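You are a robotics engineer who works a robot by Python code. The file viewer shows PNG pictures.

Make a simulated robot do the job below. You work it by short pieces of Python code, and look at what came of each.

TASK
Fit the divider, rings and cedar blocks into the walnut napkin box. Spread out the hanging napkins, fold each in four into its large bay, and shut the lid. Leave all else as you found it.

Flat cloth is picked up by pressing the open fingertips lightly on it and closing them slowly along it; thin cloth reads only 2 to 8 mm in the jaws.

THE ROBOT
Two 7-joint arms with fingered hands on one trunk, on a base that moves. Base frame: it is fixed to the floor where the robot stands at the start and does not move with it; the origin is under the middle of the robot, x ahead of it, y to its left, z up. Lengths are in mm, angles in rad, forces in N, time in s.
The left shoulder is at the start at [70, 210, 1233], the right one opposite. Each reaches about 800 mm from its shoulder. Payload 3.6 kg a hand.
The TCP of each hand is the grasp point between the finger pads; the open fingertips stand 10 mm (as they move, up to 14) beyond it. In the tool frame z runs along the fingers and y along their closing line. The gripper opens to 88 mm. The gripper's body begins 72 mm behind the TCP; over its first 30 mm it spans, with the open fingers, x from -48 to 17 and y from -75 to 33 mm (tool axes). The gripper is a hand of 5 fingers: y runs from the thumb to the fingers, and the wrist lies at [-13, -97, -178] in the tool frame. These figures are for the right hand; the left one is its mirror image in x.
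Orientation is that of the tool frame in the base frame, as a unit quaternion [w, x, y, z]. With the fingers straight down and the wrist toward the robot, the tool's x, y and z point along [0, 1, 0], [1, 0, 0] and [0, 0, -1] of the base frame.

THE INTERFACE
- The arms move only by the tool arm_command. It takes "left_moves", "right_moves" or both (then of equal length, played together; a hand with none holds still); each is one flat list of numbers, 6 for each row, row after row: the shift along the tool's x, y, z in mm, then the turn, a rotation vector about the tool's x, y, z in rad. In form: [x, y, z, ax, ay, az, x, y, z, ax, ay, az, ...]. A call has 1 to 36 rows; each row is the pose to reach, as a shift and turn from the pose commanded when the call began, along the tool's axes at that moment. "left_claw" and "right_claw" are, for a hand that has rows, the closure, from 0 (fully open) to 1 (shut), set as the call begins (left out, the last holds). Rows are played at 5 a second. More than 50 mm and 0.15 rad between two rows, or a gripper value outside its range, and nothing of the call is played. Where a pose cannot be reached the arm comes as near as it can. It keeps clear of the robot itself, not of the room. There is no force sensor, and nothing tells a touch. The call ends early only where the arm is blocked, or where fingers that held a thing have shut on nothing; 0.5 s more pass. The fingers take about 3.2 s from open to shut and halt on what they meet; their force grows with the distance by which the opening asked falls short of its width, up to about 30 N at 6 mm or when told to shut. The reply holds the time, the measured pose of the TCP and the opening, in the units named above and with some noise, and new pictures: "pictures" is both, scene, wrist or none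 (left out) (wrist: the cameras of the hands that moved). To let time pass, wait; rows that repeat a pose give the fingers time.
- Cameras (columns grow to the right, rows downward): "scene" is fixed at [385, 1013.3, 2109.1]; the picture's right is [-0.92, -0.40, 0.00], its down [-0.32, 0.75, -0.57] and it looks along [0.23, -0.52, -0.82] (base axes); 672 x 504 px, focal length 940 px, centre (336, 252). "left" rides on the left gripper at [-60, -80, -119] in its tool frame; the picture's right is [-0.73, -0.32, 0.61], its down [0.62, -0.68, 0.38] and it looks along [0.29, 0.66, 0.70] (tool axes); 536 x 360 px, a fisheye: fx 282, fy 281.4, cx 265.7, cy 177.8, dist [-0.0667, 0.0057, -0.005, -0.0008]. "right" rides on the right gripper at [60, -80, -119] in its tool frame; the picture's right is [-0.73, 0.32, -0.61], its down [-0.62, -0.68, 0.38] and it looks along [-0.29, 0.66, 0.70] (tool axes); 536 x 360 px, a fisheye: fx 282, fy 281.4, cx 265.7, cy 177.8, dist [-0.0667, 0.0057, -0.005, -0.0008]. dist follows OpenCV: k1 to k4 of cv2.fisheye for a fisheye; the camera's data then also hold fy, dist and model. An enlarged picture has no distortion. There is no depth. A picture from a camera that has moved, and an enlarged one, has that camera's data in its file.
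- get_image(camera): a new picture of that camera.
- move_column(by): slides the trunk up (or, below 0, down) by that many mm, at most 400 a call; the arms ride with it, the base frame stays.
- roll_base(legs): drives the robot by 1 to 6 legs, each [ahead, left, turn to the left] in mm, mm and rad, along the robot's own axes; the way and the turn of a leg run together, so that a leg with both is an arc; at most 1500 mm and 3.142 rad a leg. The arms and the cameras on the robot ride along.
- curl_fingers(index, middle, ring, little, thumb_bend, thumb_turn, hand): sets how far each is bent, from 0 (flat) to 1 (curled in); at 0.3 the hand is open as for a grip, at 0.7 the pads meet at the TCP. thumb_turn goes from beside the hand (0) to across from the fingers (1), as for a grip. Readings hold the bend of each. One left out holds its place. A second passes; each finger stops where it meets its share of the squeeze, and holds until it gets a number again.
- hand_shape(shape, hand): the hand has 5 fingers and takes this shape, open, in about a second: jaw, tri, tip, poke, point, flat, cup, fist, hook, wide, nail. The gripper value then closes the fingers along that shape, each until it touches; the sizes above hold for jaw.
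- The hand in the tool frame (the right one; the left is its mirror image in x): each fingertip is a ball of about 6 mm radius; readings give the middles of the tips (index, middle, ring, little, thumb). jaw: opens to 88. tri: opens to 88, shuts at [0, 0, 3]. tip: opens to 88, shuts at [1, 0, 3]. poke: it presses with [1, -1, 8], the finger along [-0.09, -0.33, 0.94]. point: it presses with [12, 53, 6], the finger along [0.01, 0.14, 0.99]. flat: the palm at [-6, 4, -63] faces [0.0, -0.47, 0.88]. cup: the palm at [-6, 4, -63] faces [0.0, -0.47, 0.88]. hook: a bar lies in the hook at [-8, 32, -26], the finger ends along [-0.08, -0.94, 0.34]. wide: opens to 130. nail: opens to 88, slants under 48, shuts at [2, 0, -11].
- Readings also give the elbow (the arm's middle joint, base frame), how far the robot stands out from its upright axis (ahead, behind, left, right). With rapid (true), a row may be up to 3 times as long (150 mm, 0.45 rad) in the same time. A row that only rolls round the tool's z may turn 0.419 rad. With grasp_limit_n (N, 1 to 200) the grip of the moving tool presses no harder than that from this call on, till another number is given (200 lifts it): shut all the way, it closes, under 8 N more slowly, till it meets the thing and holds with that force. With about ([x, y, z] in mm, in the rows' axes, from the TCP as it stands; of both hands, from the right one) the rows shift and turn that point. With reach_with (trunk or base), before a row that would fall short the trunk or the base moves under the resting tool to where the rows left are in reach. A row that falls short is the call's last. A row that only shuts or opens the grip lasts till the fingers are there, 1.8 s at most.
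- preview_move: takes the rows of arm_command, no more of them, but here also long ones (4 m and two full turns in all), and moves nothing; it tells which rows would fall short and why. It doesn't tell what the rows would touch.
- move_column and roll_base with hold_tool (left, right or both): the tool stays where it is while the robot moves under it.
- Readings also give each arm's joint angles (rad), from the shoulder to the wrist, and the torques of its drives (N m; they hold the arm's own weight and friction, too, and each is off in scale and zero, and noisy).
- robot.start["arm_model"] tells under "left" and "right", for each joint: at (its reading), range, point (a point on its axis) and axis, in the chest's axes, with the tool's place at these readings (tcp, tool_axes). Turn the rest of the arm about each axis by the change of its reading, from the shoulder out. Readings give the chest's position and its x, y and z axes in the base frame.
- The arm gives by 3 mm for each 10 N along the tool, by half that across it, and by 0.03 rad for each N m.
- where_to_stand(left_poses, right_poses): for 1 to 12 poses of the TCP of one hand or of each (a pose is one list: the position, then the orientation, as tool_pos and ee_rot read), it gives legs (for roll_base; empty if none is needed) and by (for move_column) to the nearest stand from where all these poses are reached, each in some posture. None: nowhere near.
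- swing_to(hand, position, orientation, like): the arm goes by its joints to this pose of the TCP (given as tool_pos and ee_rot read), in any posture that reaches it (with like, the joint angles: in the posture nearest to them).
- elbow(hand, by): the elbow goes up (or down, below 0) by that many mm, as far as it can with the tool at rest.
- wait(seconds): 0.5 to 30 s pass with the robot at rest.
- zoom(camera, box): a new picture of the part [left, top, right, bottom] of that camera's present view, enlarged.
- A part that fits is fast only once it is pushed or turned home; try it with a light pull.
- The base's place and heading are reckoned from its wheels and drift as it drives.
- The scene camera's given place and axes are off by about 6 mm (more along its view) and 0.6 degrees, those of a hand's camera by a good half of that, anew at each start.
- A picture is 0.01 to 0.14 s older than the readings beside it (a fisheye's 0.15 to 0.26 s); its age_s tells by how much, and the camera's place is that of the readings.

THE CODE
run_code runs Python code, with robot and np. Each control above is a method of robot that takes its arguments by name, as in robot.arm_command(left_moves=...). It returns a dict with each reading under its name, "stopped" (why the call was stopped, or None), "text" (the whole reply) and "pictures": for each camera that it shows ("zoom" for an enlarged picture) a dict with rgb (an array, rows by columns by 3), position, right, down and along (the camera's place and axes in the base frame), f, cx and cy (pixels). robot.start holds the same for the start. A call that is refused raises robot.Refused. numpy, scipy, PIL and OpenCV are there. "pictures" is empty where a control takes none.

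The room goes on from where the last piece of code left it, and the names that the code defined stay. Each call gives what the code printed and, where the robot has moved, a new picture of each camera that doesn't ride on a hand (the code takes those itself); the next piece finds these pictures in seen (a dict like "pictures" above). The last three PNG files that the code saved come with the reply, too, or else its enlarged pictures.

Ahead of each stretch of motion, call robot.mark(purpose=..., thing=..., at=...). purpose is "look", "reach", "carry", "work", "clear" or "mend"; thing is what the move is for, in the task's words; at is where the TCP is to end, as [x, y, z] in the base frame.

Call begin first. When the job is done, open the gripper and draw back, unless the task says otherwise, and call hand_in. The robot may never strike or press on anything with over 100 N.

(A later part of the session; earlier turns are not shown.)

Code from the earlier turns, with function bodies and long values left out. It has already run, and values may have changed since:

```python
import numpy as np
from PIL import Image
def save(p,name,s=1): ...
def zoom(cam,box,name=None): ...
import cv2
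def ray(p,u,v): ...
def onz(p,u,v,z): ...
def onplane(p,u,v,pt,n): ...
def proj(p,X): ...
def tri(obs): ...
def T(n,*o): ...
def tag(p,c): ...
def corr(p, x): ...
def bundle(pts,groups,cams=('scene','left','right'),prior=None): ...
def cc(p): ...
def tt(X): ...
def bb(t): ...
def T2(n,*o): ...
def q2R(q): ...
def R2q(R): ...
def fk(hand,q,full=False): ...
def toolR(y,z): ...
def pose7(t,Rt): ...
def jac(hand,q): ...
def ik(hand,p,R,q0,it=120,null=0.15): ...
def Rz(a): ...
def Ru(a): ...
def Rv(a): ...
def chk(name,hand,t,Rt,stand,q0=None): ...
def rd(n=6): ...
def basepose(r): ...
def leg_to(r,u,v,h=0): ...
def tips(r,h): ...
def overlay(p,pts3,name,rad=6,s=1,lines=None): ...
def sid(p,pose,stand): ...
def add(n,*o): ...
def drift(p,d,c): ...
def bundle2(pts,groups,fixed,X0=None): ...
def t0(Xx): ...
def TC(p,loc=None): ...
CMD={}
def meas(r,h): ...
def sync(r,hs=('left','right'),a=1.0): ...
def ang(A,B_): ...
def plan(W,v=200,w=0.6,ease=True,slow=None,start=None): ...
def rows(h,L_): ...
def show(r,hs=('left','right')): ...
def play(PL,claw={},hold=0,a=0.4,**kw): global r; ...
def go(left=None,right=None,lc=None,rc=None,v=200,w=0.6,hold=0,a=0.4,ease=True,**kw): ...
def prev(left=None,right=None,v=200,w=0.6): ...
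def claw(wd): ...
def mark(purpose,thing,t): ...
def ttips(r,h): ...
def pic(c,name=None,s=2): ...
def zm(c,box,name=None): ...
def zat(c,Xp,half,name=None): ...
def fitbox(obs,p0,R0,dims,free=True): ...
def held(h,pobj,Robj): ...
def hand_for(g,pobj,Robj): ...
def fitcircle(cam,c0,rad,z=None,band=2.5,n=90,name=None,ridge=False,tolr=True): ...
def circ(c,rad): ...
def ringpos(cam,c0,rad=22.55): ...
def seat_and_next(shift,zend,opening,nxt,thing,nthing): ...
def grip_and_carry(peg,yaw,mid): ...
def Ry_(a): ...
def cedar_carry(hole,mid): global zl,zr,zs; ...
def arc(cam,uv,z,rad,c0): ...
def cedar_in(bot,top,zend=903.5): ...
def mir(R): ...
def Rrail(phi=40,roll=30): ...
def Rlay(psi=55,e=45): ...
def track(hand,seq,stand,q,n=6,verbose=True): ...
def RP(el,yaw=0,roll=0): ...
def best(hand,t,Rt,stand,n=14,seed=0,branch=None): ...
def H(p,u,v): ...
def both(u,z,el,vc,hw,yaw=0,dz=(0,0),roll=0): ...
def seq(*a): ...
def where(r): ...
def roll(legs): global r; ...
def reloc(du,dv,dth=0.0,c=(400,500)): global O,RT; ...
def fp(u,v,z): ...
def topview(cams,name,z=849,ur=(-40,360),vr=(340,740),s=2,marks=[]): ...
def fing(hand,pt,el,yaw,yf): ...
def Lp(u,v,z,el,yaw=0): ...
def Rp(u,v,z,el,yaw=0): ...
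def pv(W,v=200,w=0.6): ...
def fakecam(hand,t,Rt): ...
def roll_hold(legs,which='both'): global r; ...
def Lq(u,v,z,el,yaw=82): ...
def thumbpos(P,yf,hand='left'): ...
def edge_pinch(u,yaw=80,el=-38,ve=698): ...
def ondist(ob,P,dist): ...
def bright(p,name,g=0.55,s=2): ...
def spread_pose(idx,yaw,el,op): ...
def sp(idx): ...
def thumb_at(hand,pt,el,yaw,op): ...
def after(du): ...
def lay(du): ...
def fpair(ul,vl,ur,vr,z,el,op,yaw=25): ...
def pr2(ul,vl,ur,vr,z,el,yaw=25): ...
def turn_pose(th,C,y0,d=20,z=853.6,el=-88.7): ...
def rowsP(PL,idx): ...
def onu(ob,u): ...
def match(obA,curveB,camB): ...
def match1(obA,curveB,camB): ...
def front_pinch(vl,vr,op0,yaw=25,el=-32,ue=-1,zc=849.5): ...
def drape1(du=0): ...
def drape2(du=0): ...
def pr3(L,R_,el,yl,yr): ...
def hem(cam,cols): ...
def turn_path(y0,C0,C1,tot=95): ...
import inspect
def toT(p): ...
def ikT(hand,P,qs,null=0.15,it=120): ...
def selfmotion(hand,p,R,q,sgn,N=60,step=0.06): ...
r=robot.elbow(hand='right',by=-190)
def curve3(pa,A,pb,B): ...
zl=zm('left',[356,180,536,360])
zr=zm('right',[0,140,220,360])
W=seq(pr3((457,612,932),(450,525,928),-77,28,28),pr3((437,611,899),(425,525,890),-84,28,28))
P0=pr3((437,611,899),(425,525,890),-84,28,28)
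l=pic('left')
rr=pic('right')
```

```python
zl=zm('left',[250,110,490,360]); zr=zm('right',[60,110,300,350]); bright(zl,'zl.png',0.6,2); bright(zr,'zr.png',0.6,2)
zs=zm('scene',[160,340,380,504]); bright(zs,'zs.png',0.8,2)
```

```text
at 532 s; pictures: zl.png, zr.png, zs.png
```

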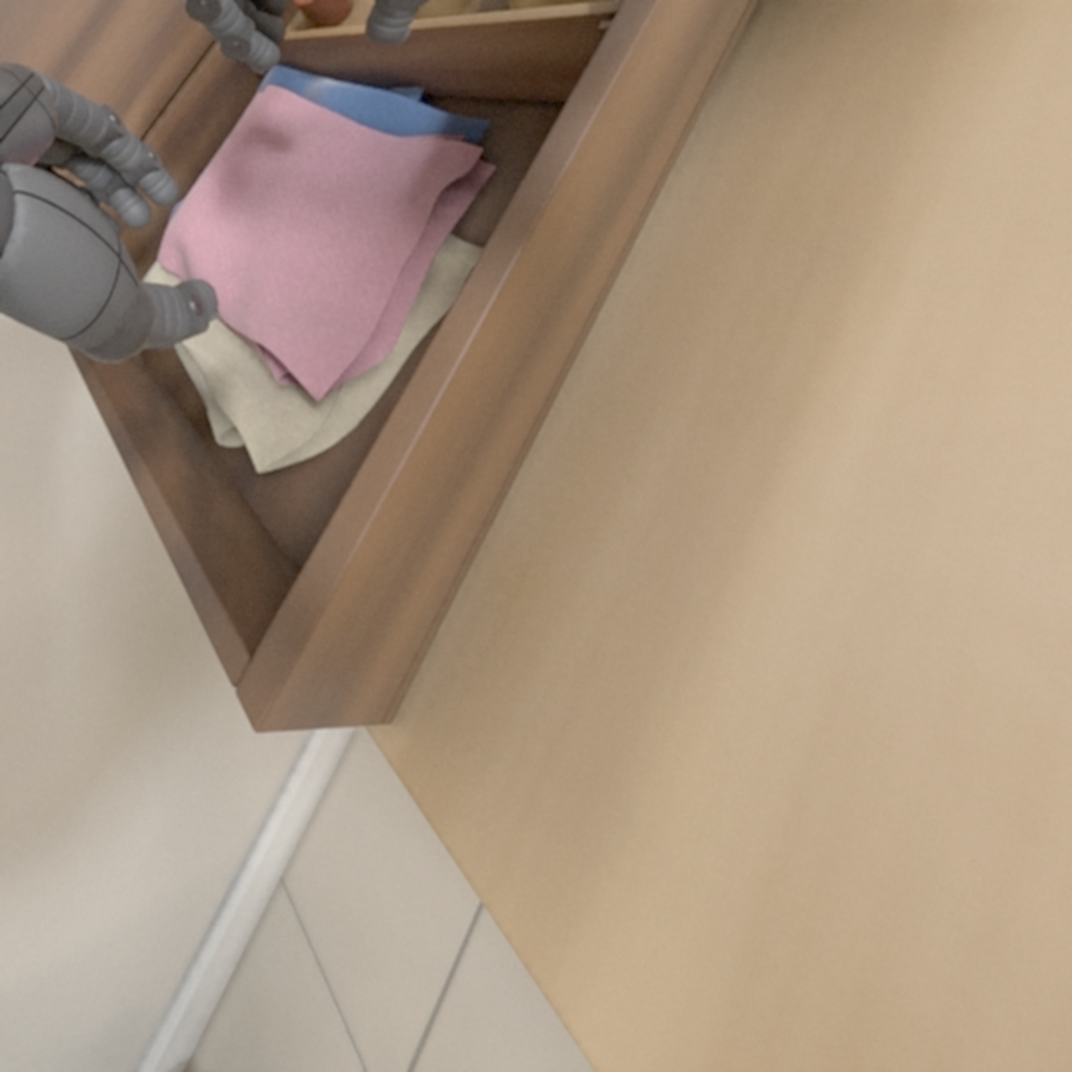

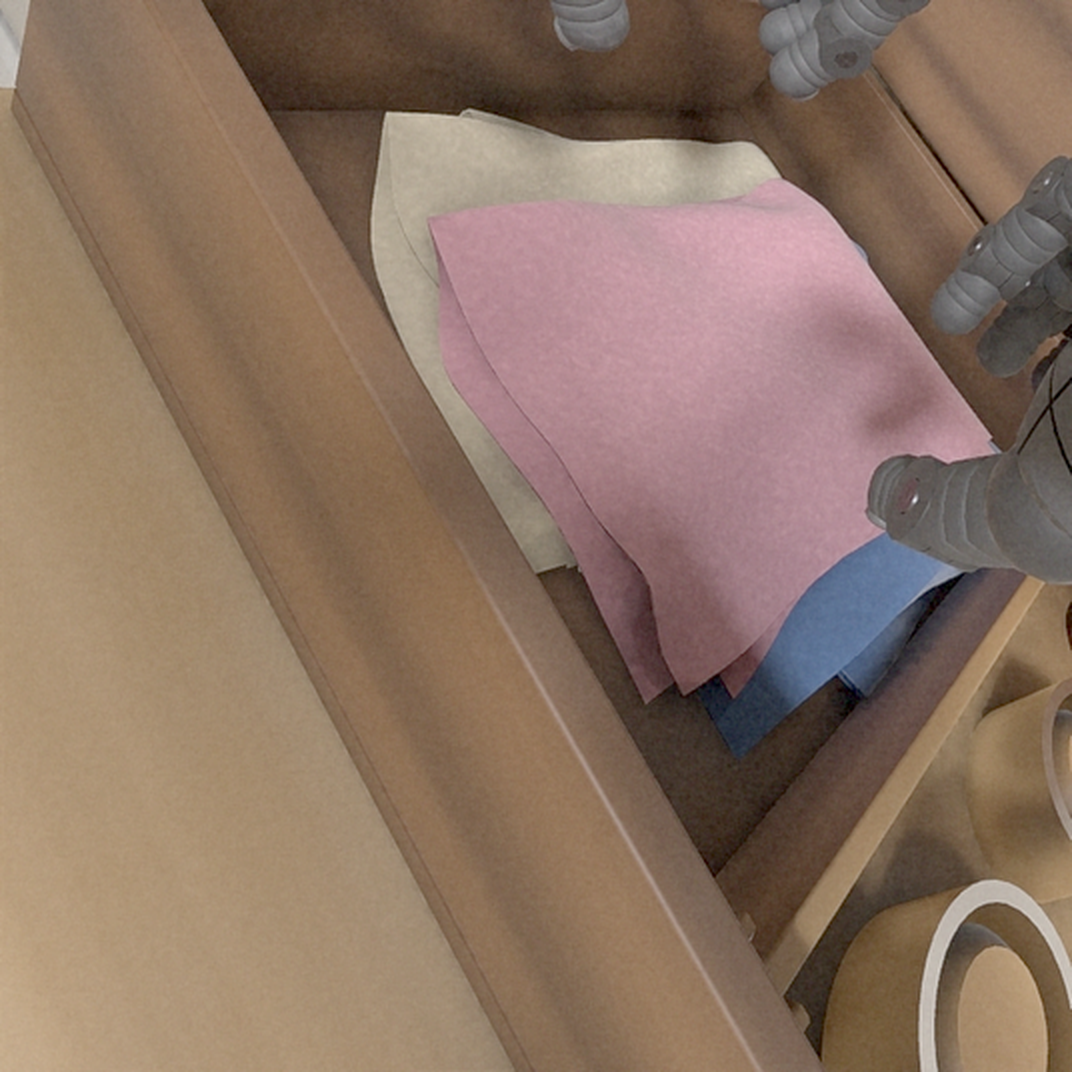

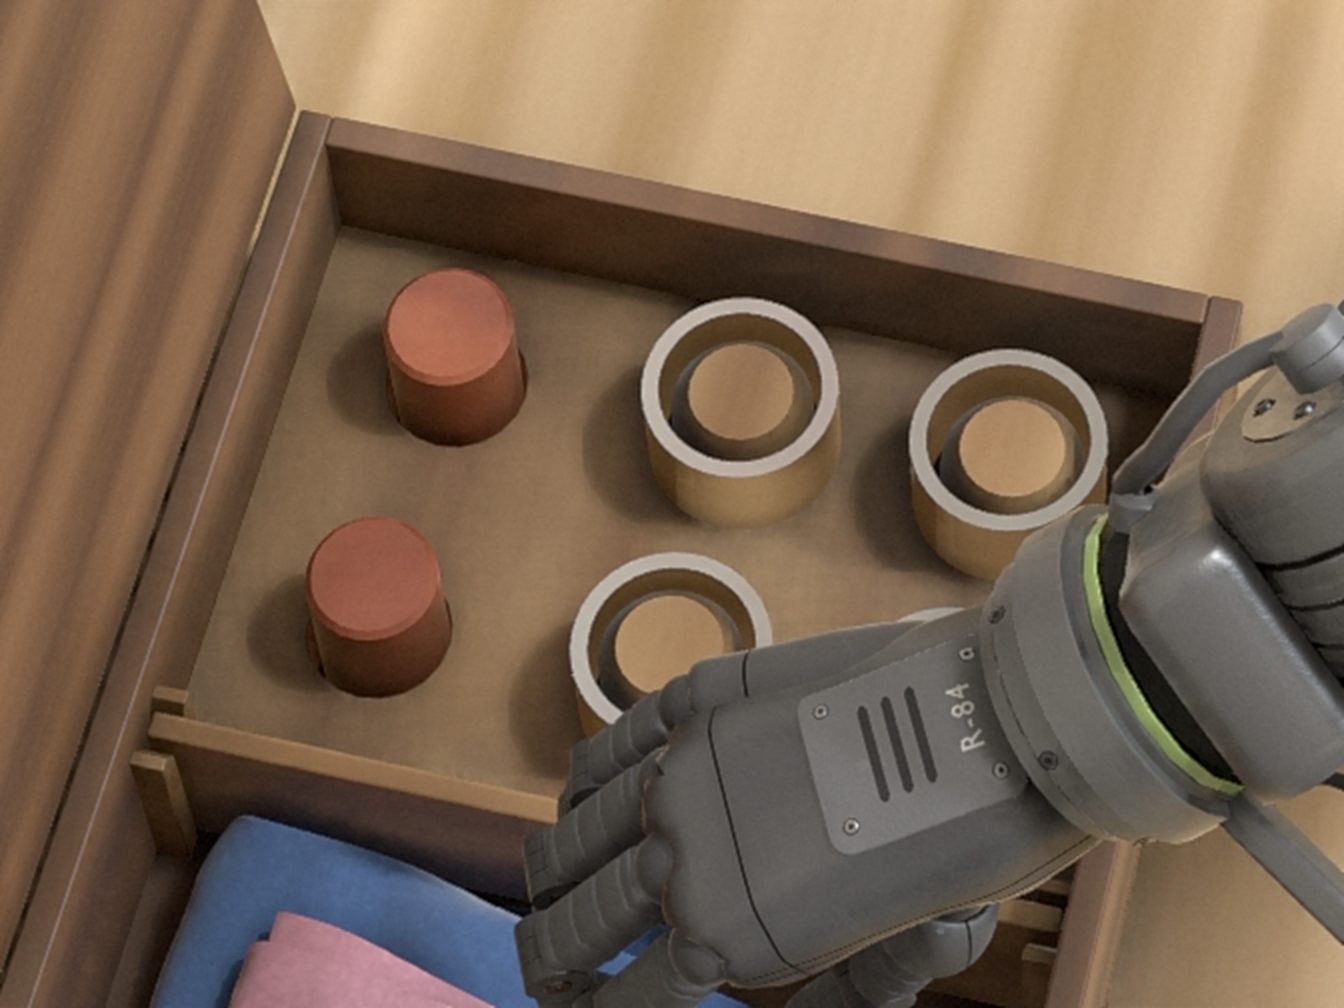

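```python
zr=zm('right',[430,45,510,125]); bright(zr,'zr.png',1.0,2); zl=zm('left',[105,0,185,80]); bright(zl,'zl.png',1.0,2)
s=pic('scene'); print(proj(s,[[585,500,1160],[583,307,1145],[558,308,919]]))
zs=zm('scene',[60,250,260,400]); bright(zs,'zs.png',0.8,2)
```

```text
[[114.2 396.5]
 [170.7 264.5]
 [208.7 357.3]]
at 532 s; pictures: zr.png, zl.png, zs.png
```

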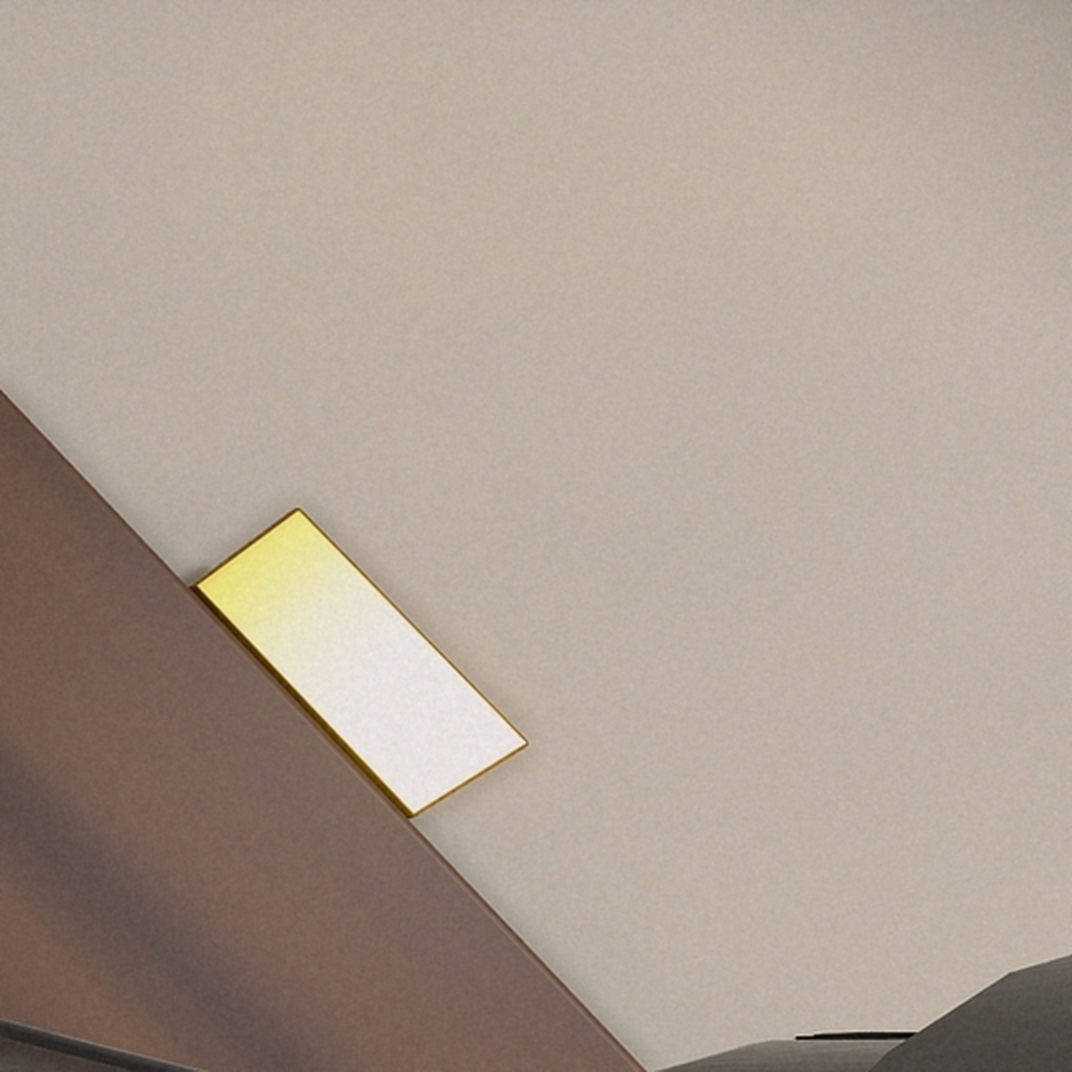

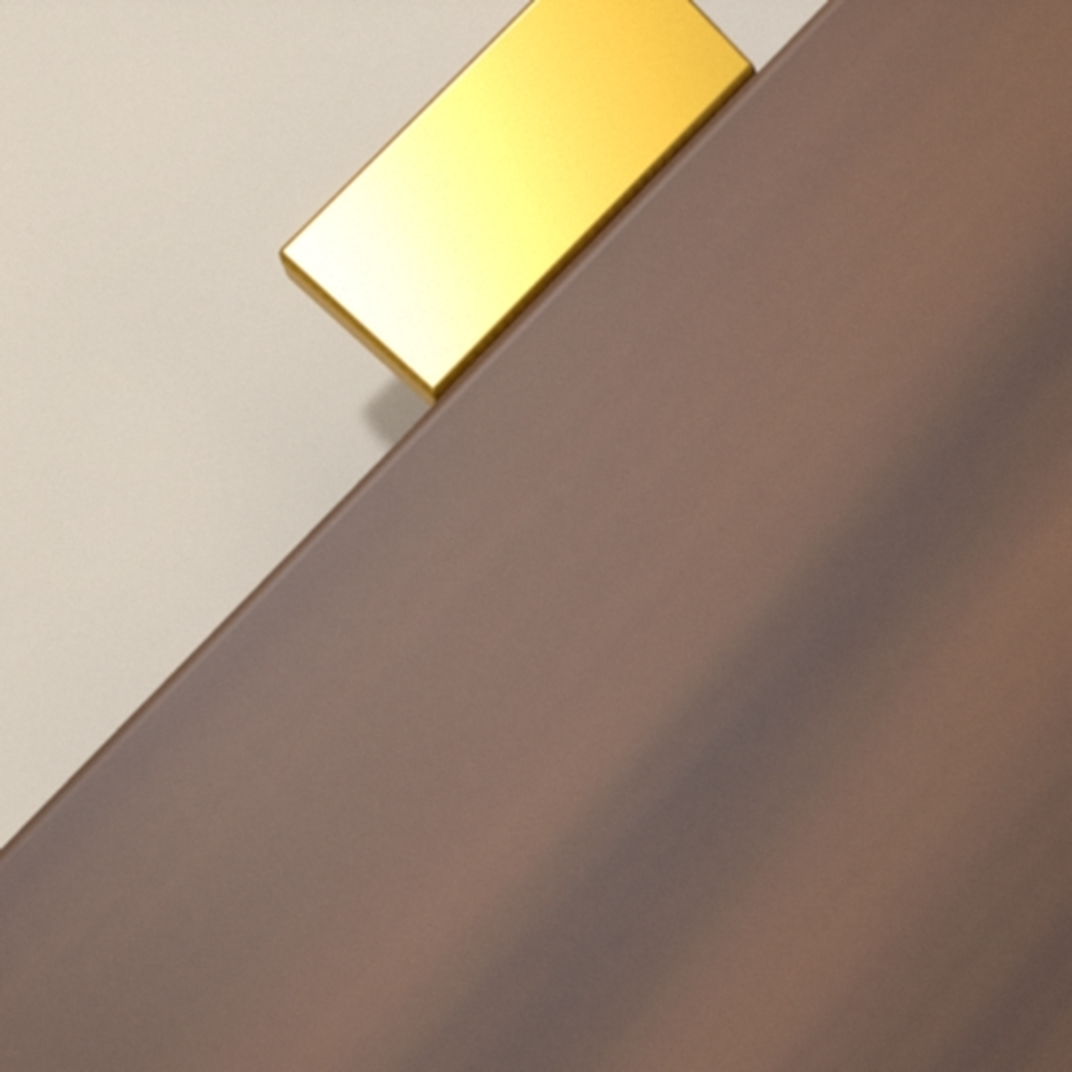

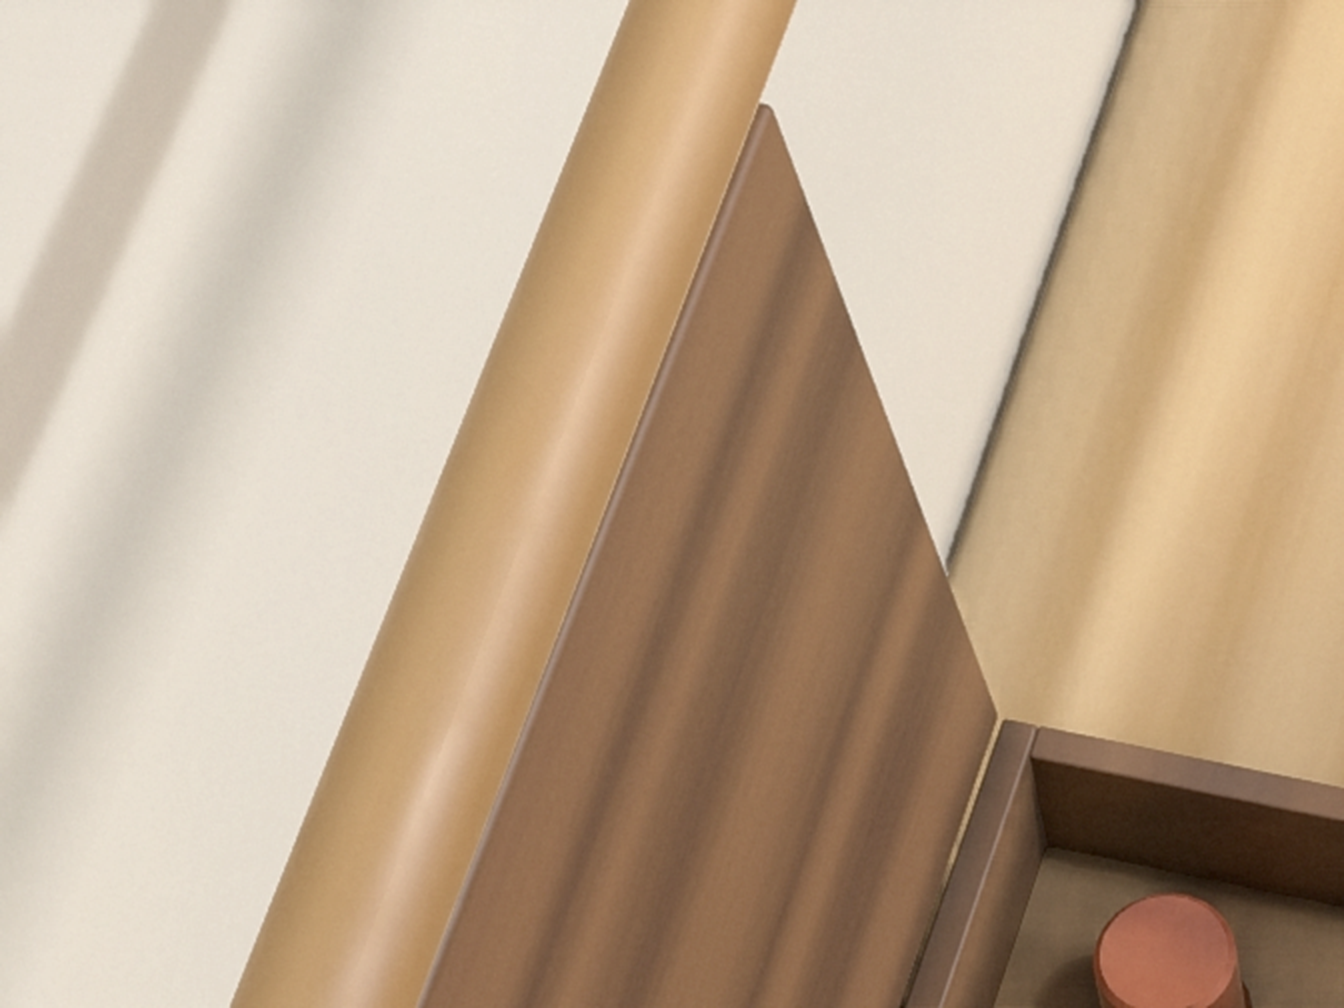

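```python
print('tab top L',tri([(zl,282/2,254/2),(zr,298/2,510/2)]))
print('tab bot L',tri([(zl,433/2,391/2),(zr,197/2,586/2)]))
print('tab bot R',tri([(zl,751/2,66/2),(zr,413/2,815/2)]))
print('lid corner R (scene, z1145)',onz(zs,770/2,106/2,1145),'hinge R',onz(zs,997/2,716/2,920),'boxFR',onz(zs,1005/2,720/2,919))
l=pic('left'); rr=pic('right')
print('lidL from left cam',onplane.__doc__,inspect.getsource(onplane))
o,d=ray(l,81/2,277/2); print([ (o+d*(uu-o[0])/d[0]).round(1) for uu in (578,583,588)])
o,d=ray(zr,527/2,742/2); print([ (o+d*(uu-o[0])/d[0]).round(1) for uu in (578,583,588)])
print(onz(zs,948/2,572/2,847),onz(zs,1135/2,2/2,847))
```

```text
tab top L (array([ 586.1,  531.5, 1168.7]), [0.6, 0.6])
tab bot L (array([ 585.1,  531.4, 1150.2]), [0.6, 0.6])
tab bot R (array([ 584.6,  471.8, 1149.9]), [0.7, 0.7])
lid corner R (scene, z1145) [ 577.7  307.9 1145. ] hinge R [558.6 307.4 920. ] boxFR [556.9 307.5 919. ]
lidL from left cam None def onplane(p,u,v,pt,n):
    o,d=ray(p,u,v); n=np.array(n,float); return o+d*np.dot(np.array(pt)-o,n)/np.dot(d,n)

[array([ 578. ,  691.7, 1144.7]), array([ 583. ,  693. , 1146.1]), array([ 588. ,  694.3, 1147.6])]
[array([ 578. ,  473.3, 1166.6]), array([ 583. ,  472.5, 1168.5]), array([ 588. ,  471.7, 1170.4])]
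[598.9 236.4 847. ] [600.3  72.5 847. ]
at 532 s; pictures: none, as the robot has not moved
```

```python
z1=zm('scene',[300,130,400,205]); bright(z1,'z1.png',1.0,2)
s=pic('scene'); a=np.asarray(s['rgb']).astype(float); 
z2=zm('scene',[0,0,300,225]); 
def stretch(p,name,s=2,lo=2,hi=98,box=None):
    a=cv2.GaussianBlur(np.asarray(p['rgb']).astype(np.float32).mean(2),(0,0),1.0); b=a if box is None else a[box[1]:box[3],box[0]:box[2]]
    l_,h_=np.percentile(b,[lo,hi]); im=np.clip((a-l_)/(h_-l_),0,1)*255; Image.fromarray(im.astype(np.uint8)).resize((a.shape[1]*s,a.shape[0]*s),Image.LANCZOS).save(name)
bright(z2,'z2.png',1.5,2)
rr=pic('right'); bright(rr,'r.png',1.3,2)
```

```text
at 532 s; pictures: z1.png, z2.png, r.png
```

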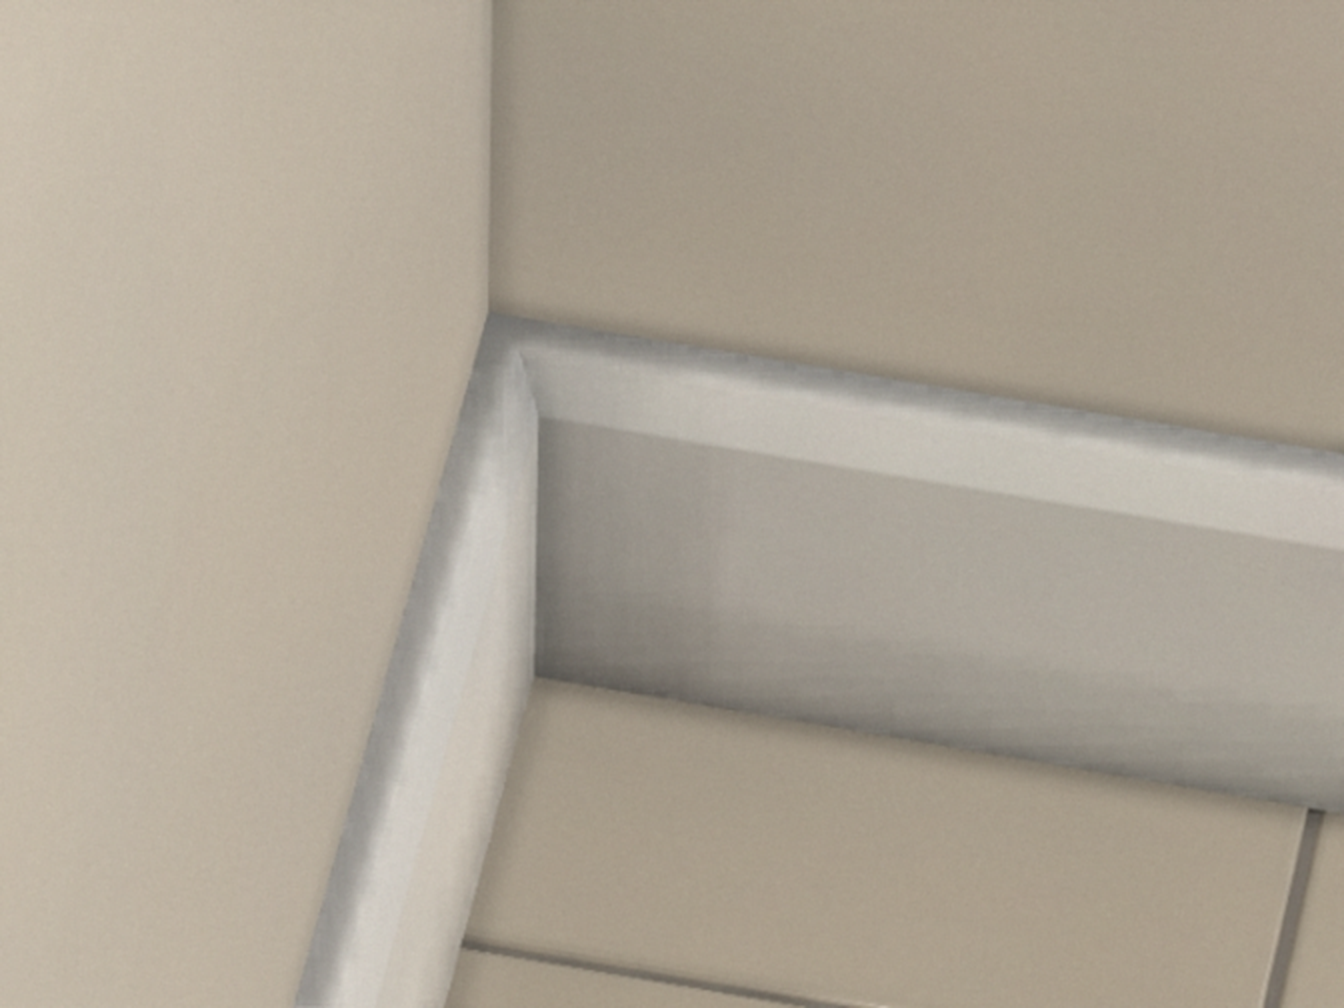

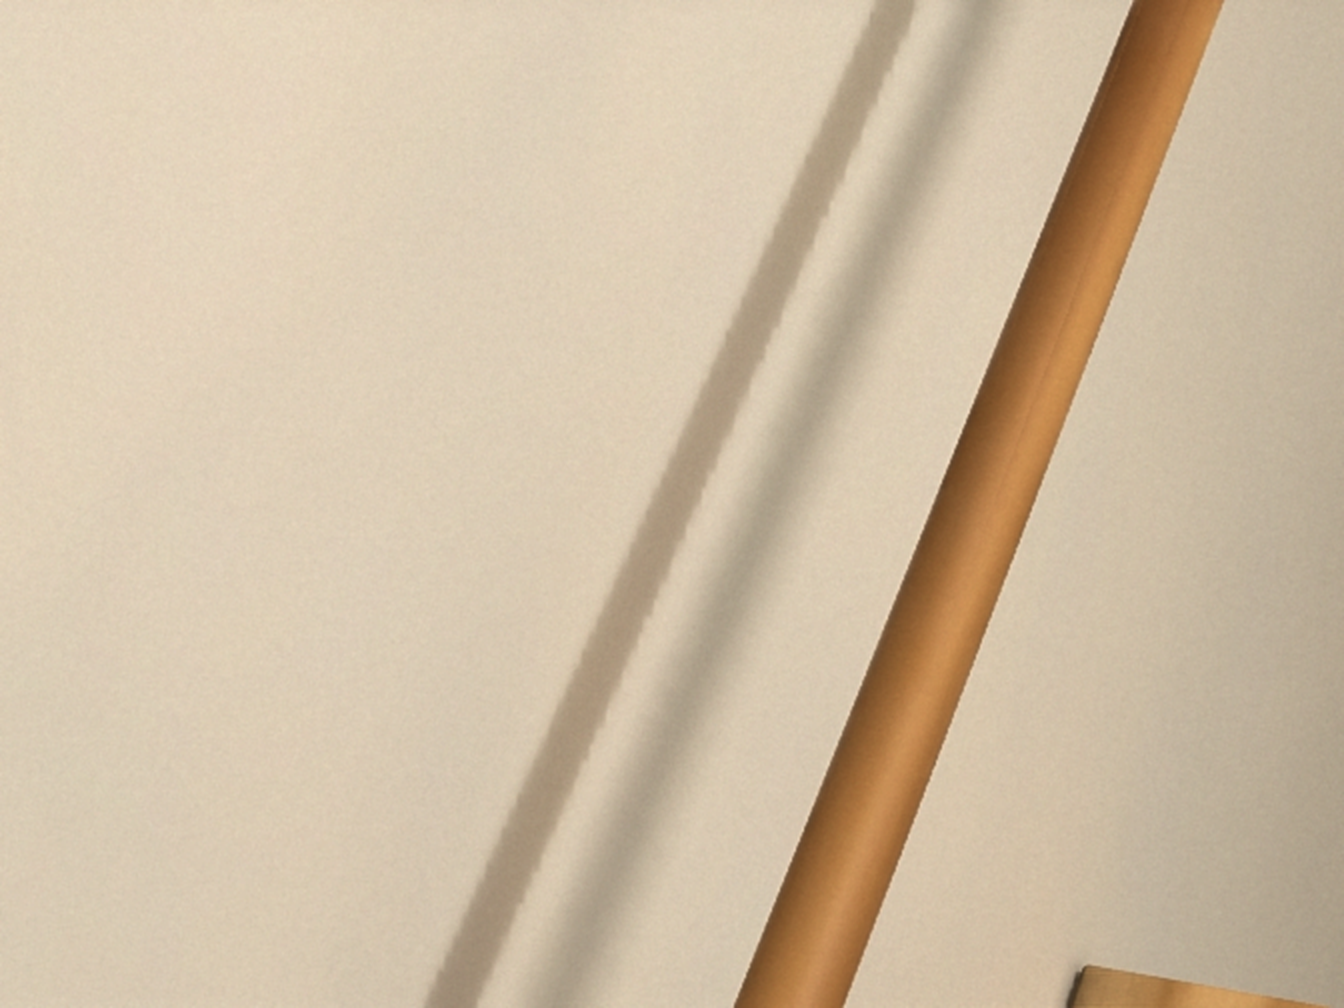

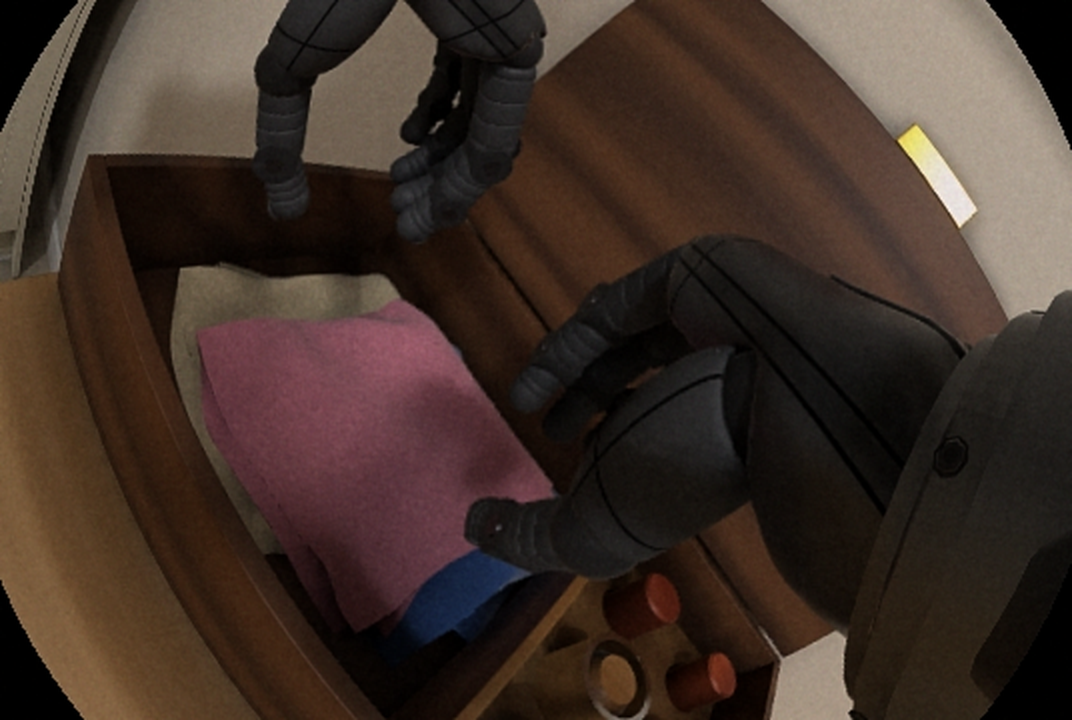

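```python
A=onz(z1,535/2,678/2,0); B=onz(z1,445/2,1005/2,0); print('skirting foot',A,B, onz(z1,1310/2,809/2,0))
o,d=ray(z1,538/2,418/2); P=o+d*(A[1]-o[1])/d[1]; print('face top',P)
o,d=ray(z1,490/2,312/2)
for vv in (A[1]-14,A[1]-18,A[1]-22): print('wall corner',(o+d*(vv-o[1])/d[1]).round(1))
print(s['position'],onz(z2,1086/2,966/2,847))
o,d=ray(z2,1076/2,972/2); print([(o+d*(uu-o[0])/d[0]).round(1) for uu in (600,605,610)])
z3=zm('scene',[215,200,275,245]); bright(z3,'z3.png',1.3,2)
```

```text
skirting foot [ 586.  -798.9    0. ] [ 586.4 -707.2    0. ] [ 416.3 -798.5    0. ]
face top [ 586.3 -798.9   85.5]
wall corner [ 599.6 -812.9  100.3]
wall corner [ 600.4 -816.9   95.6]
wall corner [ 601.2 -820.9   91. ]
[ 253.4  912.6 2108.4] [597.3  -1.5 847. ]
[array([600. ,   2.7, 847.9]), array([605. , -10.4, 829.7]), array([610. , -23.5, 811.5])]
at 532 s; pictures: z3.png
```

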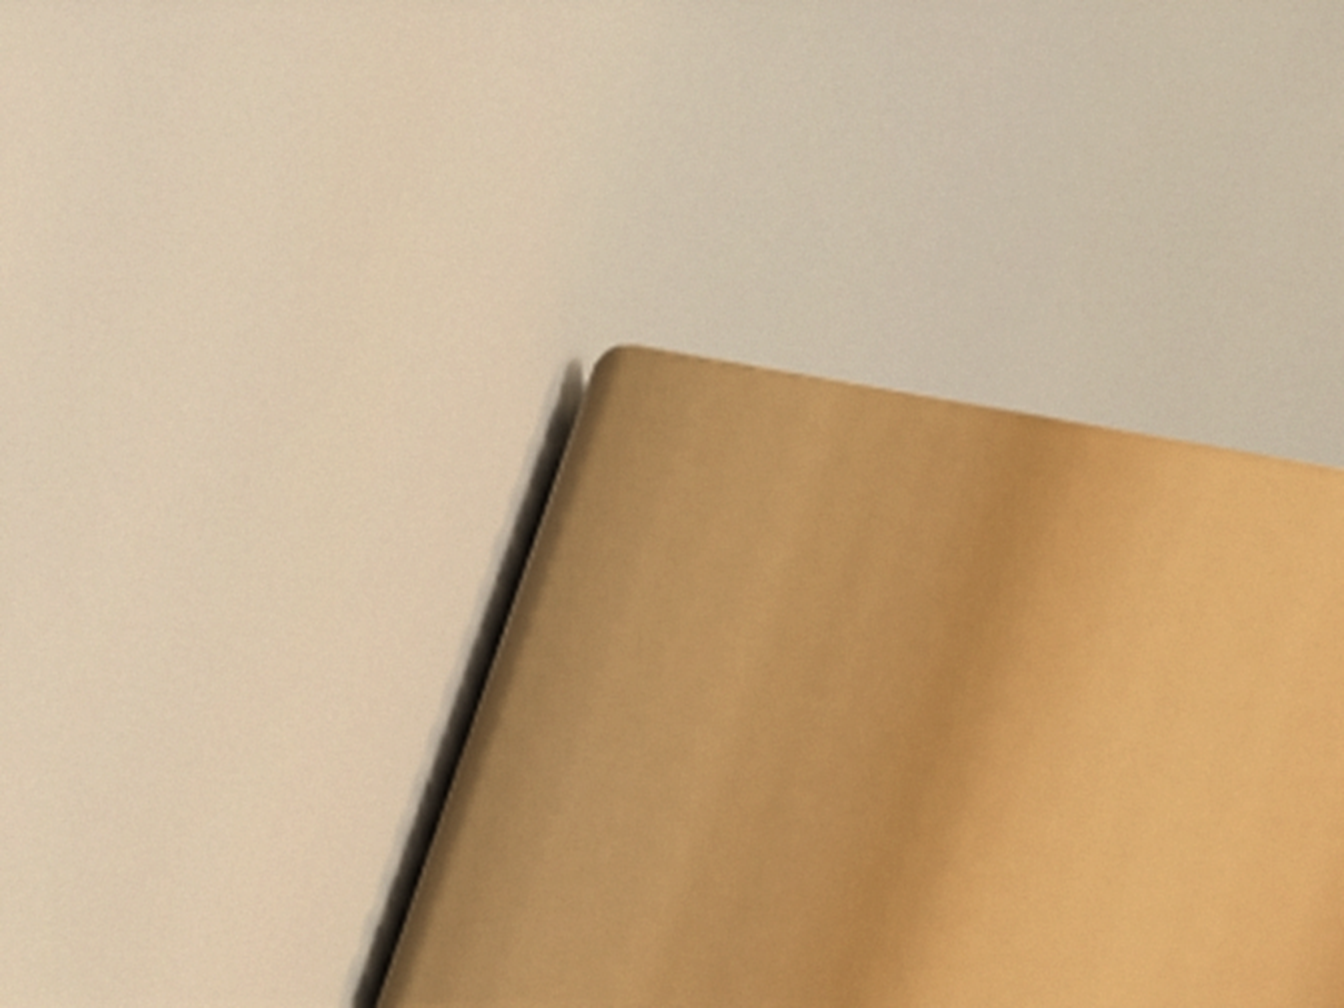

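```python
HG=np.array([558.,920.])
def lidpt(th,r_,n_):
    t=np.radians(th); return HG+r_*np.array([-np.cos(t),np.sin(t)])+n_*np.array([np.sin(t),np.cos(t)])
def lidco(u,z,th):
    t=np.radians(th); d=np.array([u,z])-HG; return d@[-np.cos(t),np.sin(t)],d@[np.sin(t),np.cos(t)]
OP=17; VT=508
def atF(u,z,el,yaw=0,op=None,v=None):
    R_=RP(el,yaw); f=R_@np.array([0,(op or OP)/2+6,3.]); return (np.array([u-f[0],v or VT,z-f[2]]),R_)
def atT(u,z,el,yaw=0,op=None,v=None):
    R_=RP(el,yaw); f=R_@np.array([0,-(op or OP)/2-7,2.5]); return (np.array([u-f[0],v or VT,z-f[2]]),R_)
appr=[Rp(425,514,1060,-62,18),Rp(500,509,1160,-49,4),atF(570,1188,-45)]
lft=[Lq(370,650,1020,-62,30),Lq(325,700,1075,-50,34),Lq(300,720,1100,-45,35)]
print(pv(dict(left=lft,right=appr)))
arc=[atF(592,1172,-45),atF(545,1174,-47)]+[atT(*lidpt(th,rT,-4),el,yw) for th,rT,el,yw in ((75,235,-48,0),(60,239,-46,0),(45,242,-43,2),(30,243,-40,4),(15,243,-36,6),(0,243,-33,8))]
print(pv(dict(right=appr+arc)))
stand=(*where(r)[0],where(r)[1],r['chest position'][2])
track('right',[('now',*CMD['right'])]+[(str(i),*P) for i,P in enumerate(appr+arc)],stand,np.array(r['right_joint angles']))
```

```text
(10, ['every row is in reach'])
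(21, ['every row is in reach'])
  right now       err   0.0 margin 0.66/0.66 [1.12, 0.5, -1.33, 1.52, 0.59, -0.76, 0.75] [325.0, -336.0, 1116.0]
  right 0         err   0.0 margin 0.49/0.49 [1.18, 0.5, -1.22, 1.62, 0.38, -0.92, 0.96] [333.0, -335.0, 1134.0]
  right 1         err   0.0 margin 0.42/0.42 [1.3, 0.32, -1.16, 1.36, 0.12, -0.99, 1.1] [360.0, -282.0, 1165.0]
  right 2         err   0.0 margin 0.44/0.54 [1.35, 0.14, -1.1, 0.98, -0.01, -0.83, 1.1] [371.0, -229.0, 1181.0]
  right 3         err   0.0 margin 0.46/0.46 [1.37, 0.06, -1.1, 0.77, -0.04, -0.7, 1.13] [372.0, -204.0, 1186.0]
  right 4         err   0.0 margin 0.47/0.47 [1.29, 0.2, -1.07, 1.16, 0.0, -0.94, 1.08] [366.0, -247.0, 1163.0]
  right 5         err   0.0 margin 0.36/0.36 [1.22, 0.25, -1.04, 1.33, -0.01, -1.05, 1.06] [359.0, -263.0, 1145.0]
  right 6         err   0.0 margin 0.24/0.24 [0.95, 0.24, -0.85, 1.64, -0.21, -1.17, 0.94] [326.0, -265.0, 1074.0]
  right 7         err   0.0 margin 0.25/0.34 [0.59, 0.12, -0.62, 1.86, -0.42, -1.07, 0.7] [258.0, -233.0, 992.0]
  right 8         err   0.0 margin 0.37/0.49 [0.37, 0.16, -0.63, 1.95, -0.57, -0.92, 0.78] [202.0, -245.0, 958.0]
  right 9         err   0.0 margin 0.52/0.60 [0.22, 0.23, -0.67, 1.91, -0.84, -0.73, 1.04] [157.0, -264.0, 943.0]
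  right 10        err   0.0 margin 0.63/0.66 [0.16, 0.26, -0.72, 1.74, -1.22, -0.6, 1.47] [138.0, -273.0, 940.0]
at 532 s; pictures: scene
```

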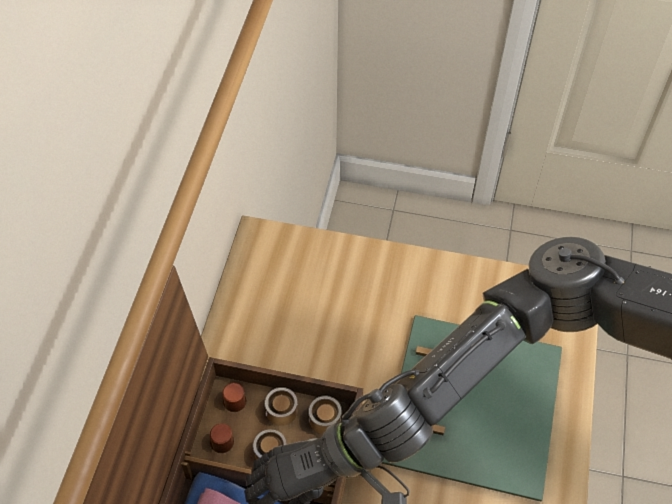

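```python
mark('reach','lid',appr[-1][0])
go(left=lft,right=appr,rc=claw(OP),v=170,a=0.5)
l=pic('left'); rr=pic('right'); bright(l,'l.png',0.8); bright(rr,'r.png',0.8)
print(ttips(r,'right').round(1),r['right_fingertips'],tt(r['right_elbow']))
zs=zm('scene',[60,300,260,450]); bright(zs,'zs.png',0.8,2)
```

```text
t 535.5 stopped: None chest z 1234.2
  left [ 299.5  720.7 1100.1] off [-0.5  0.7  0.1] [ 0.1 -0.1 -0.3] w 29.7 q [0.57, 1.16, -0.68, 2.18, 0.58, -0.35, 0.65]
  right [ 557.   508.1 1180.2] off [-0.6  0.1  0.3] [-0.1  0.1  0.3] w 15.6 q [1.36, 0.19, -1.14, 1.07, 0.02, -0.86, 1.13]
[[ 569.   513.3 1187.5]
 [ 568.8  498.5 1187.8]
 [ 568.6  485.6 1191.1]
 [ 562.3  472.6 1198.9]
 [ 548.9  508.1 1167.3]] [[5.1, 13.7, 3.3], [-9.7, 13.7, 2.9], [-22.6, 15.8, 0.4], [-35.6, 16.8, -9.6], [0.1, -14.8, 3.4]] [ 138.4  309.8 1183. ]
at 536 s; pictures: scene, l.png, r.png, zs.png
```

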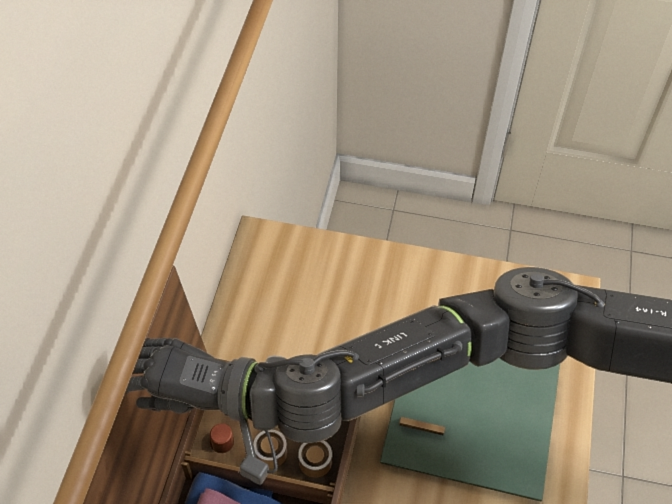

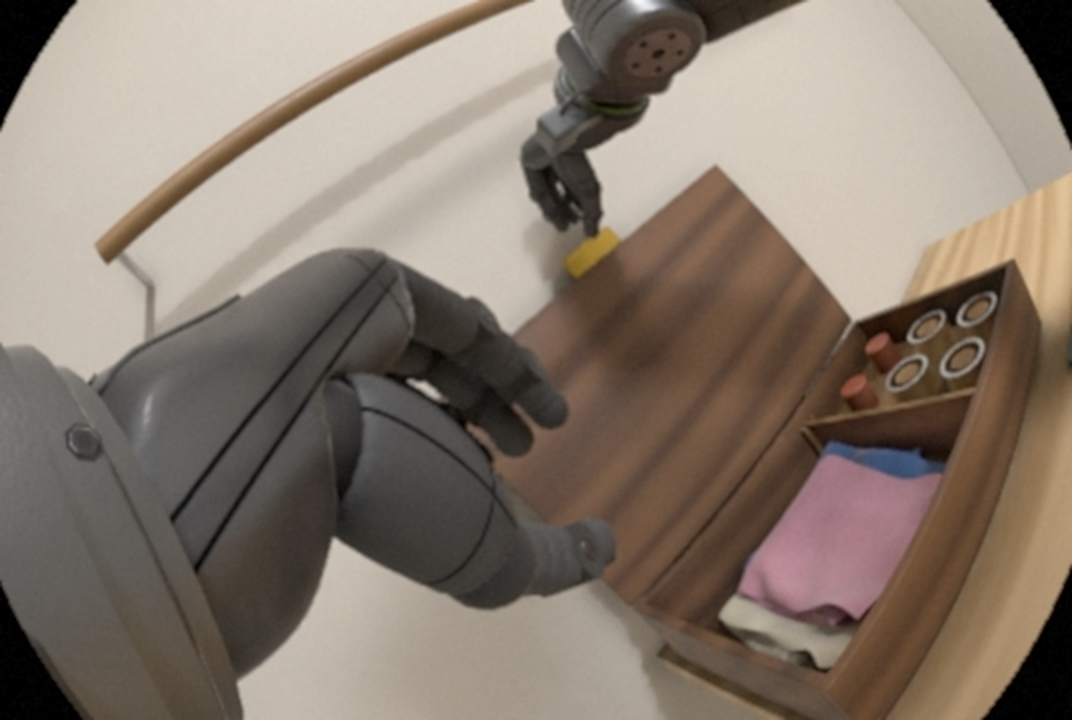

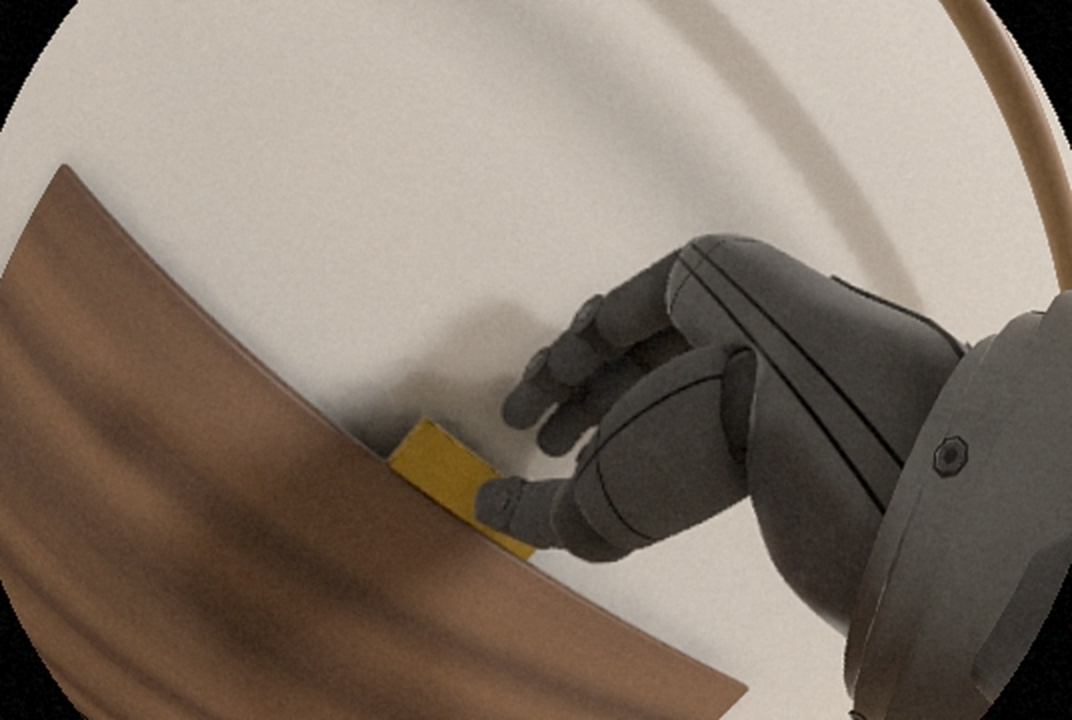

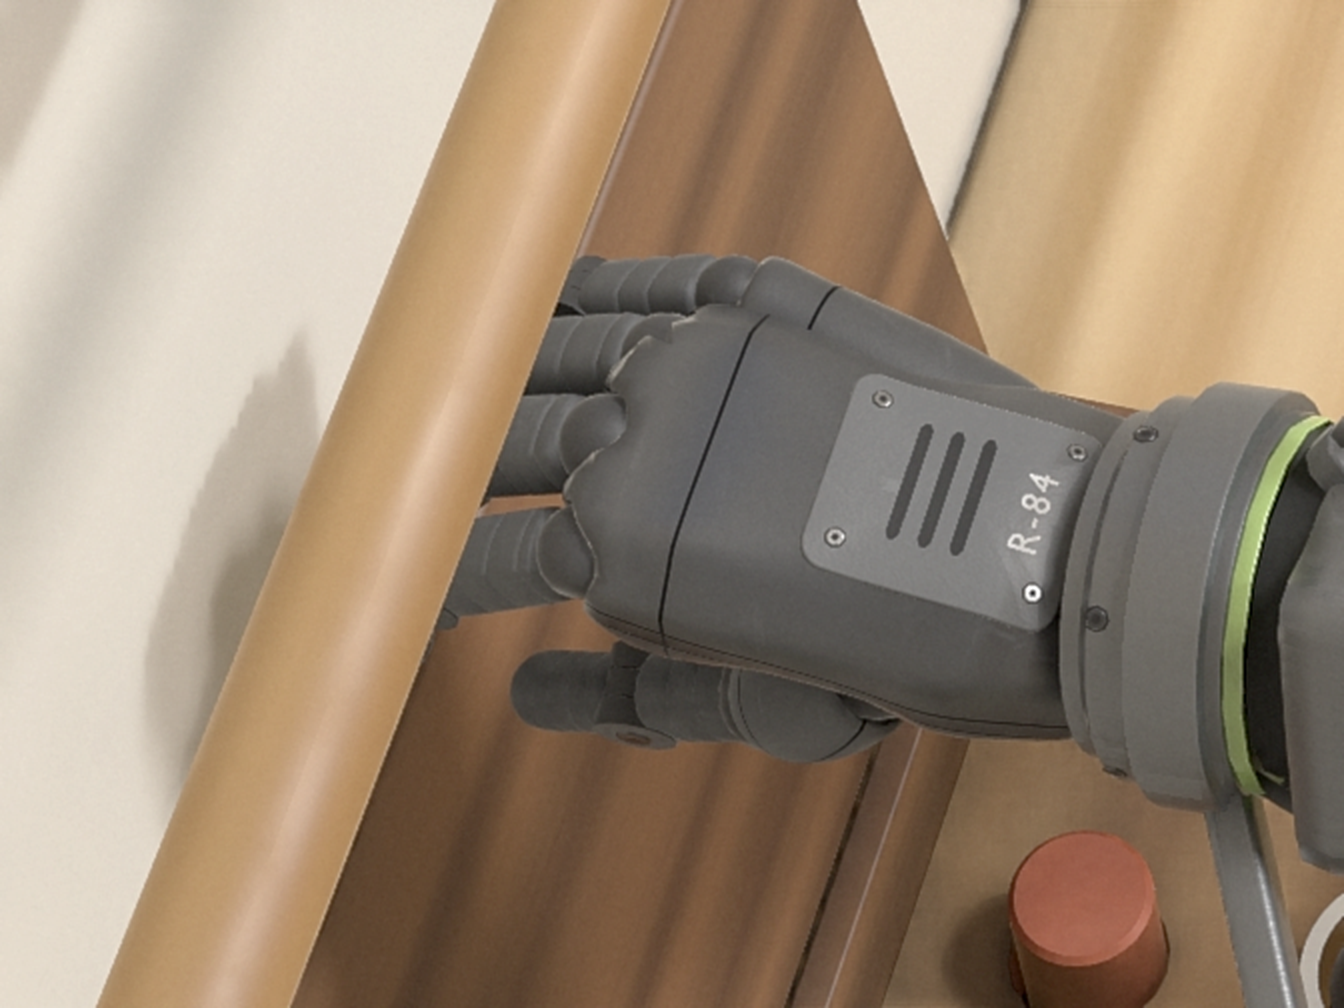

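```python
zr0=zr if zr['rgb'].shape[0]==536 else None
zr_old=zr
zr2=zm('right',[185,170,305,290]); bright(zr2,'zr.png',0.7,2)
zl2=zm('left',[345,205,485,345]); bright(zl2,'zl.png',0.6,2)
zl3=zm('left',[250,65,330,145]); bright(zl3,'zl3.png',0.7,2)
```

```text
at 536 s; pictures: zr.png, zl.png, zl3.png
```

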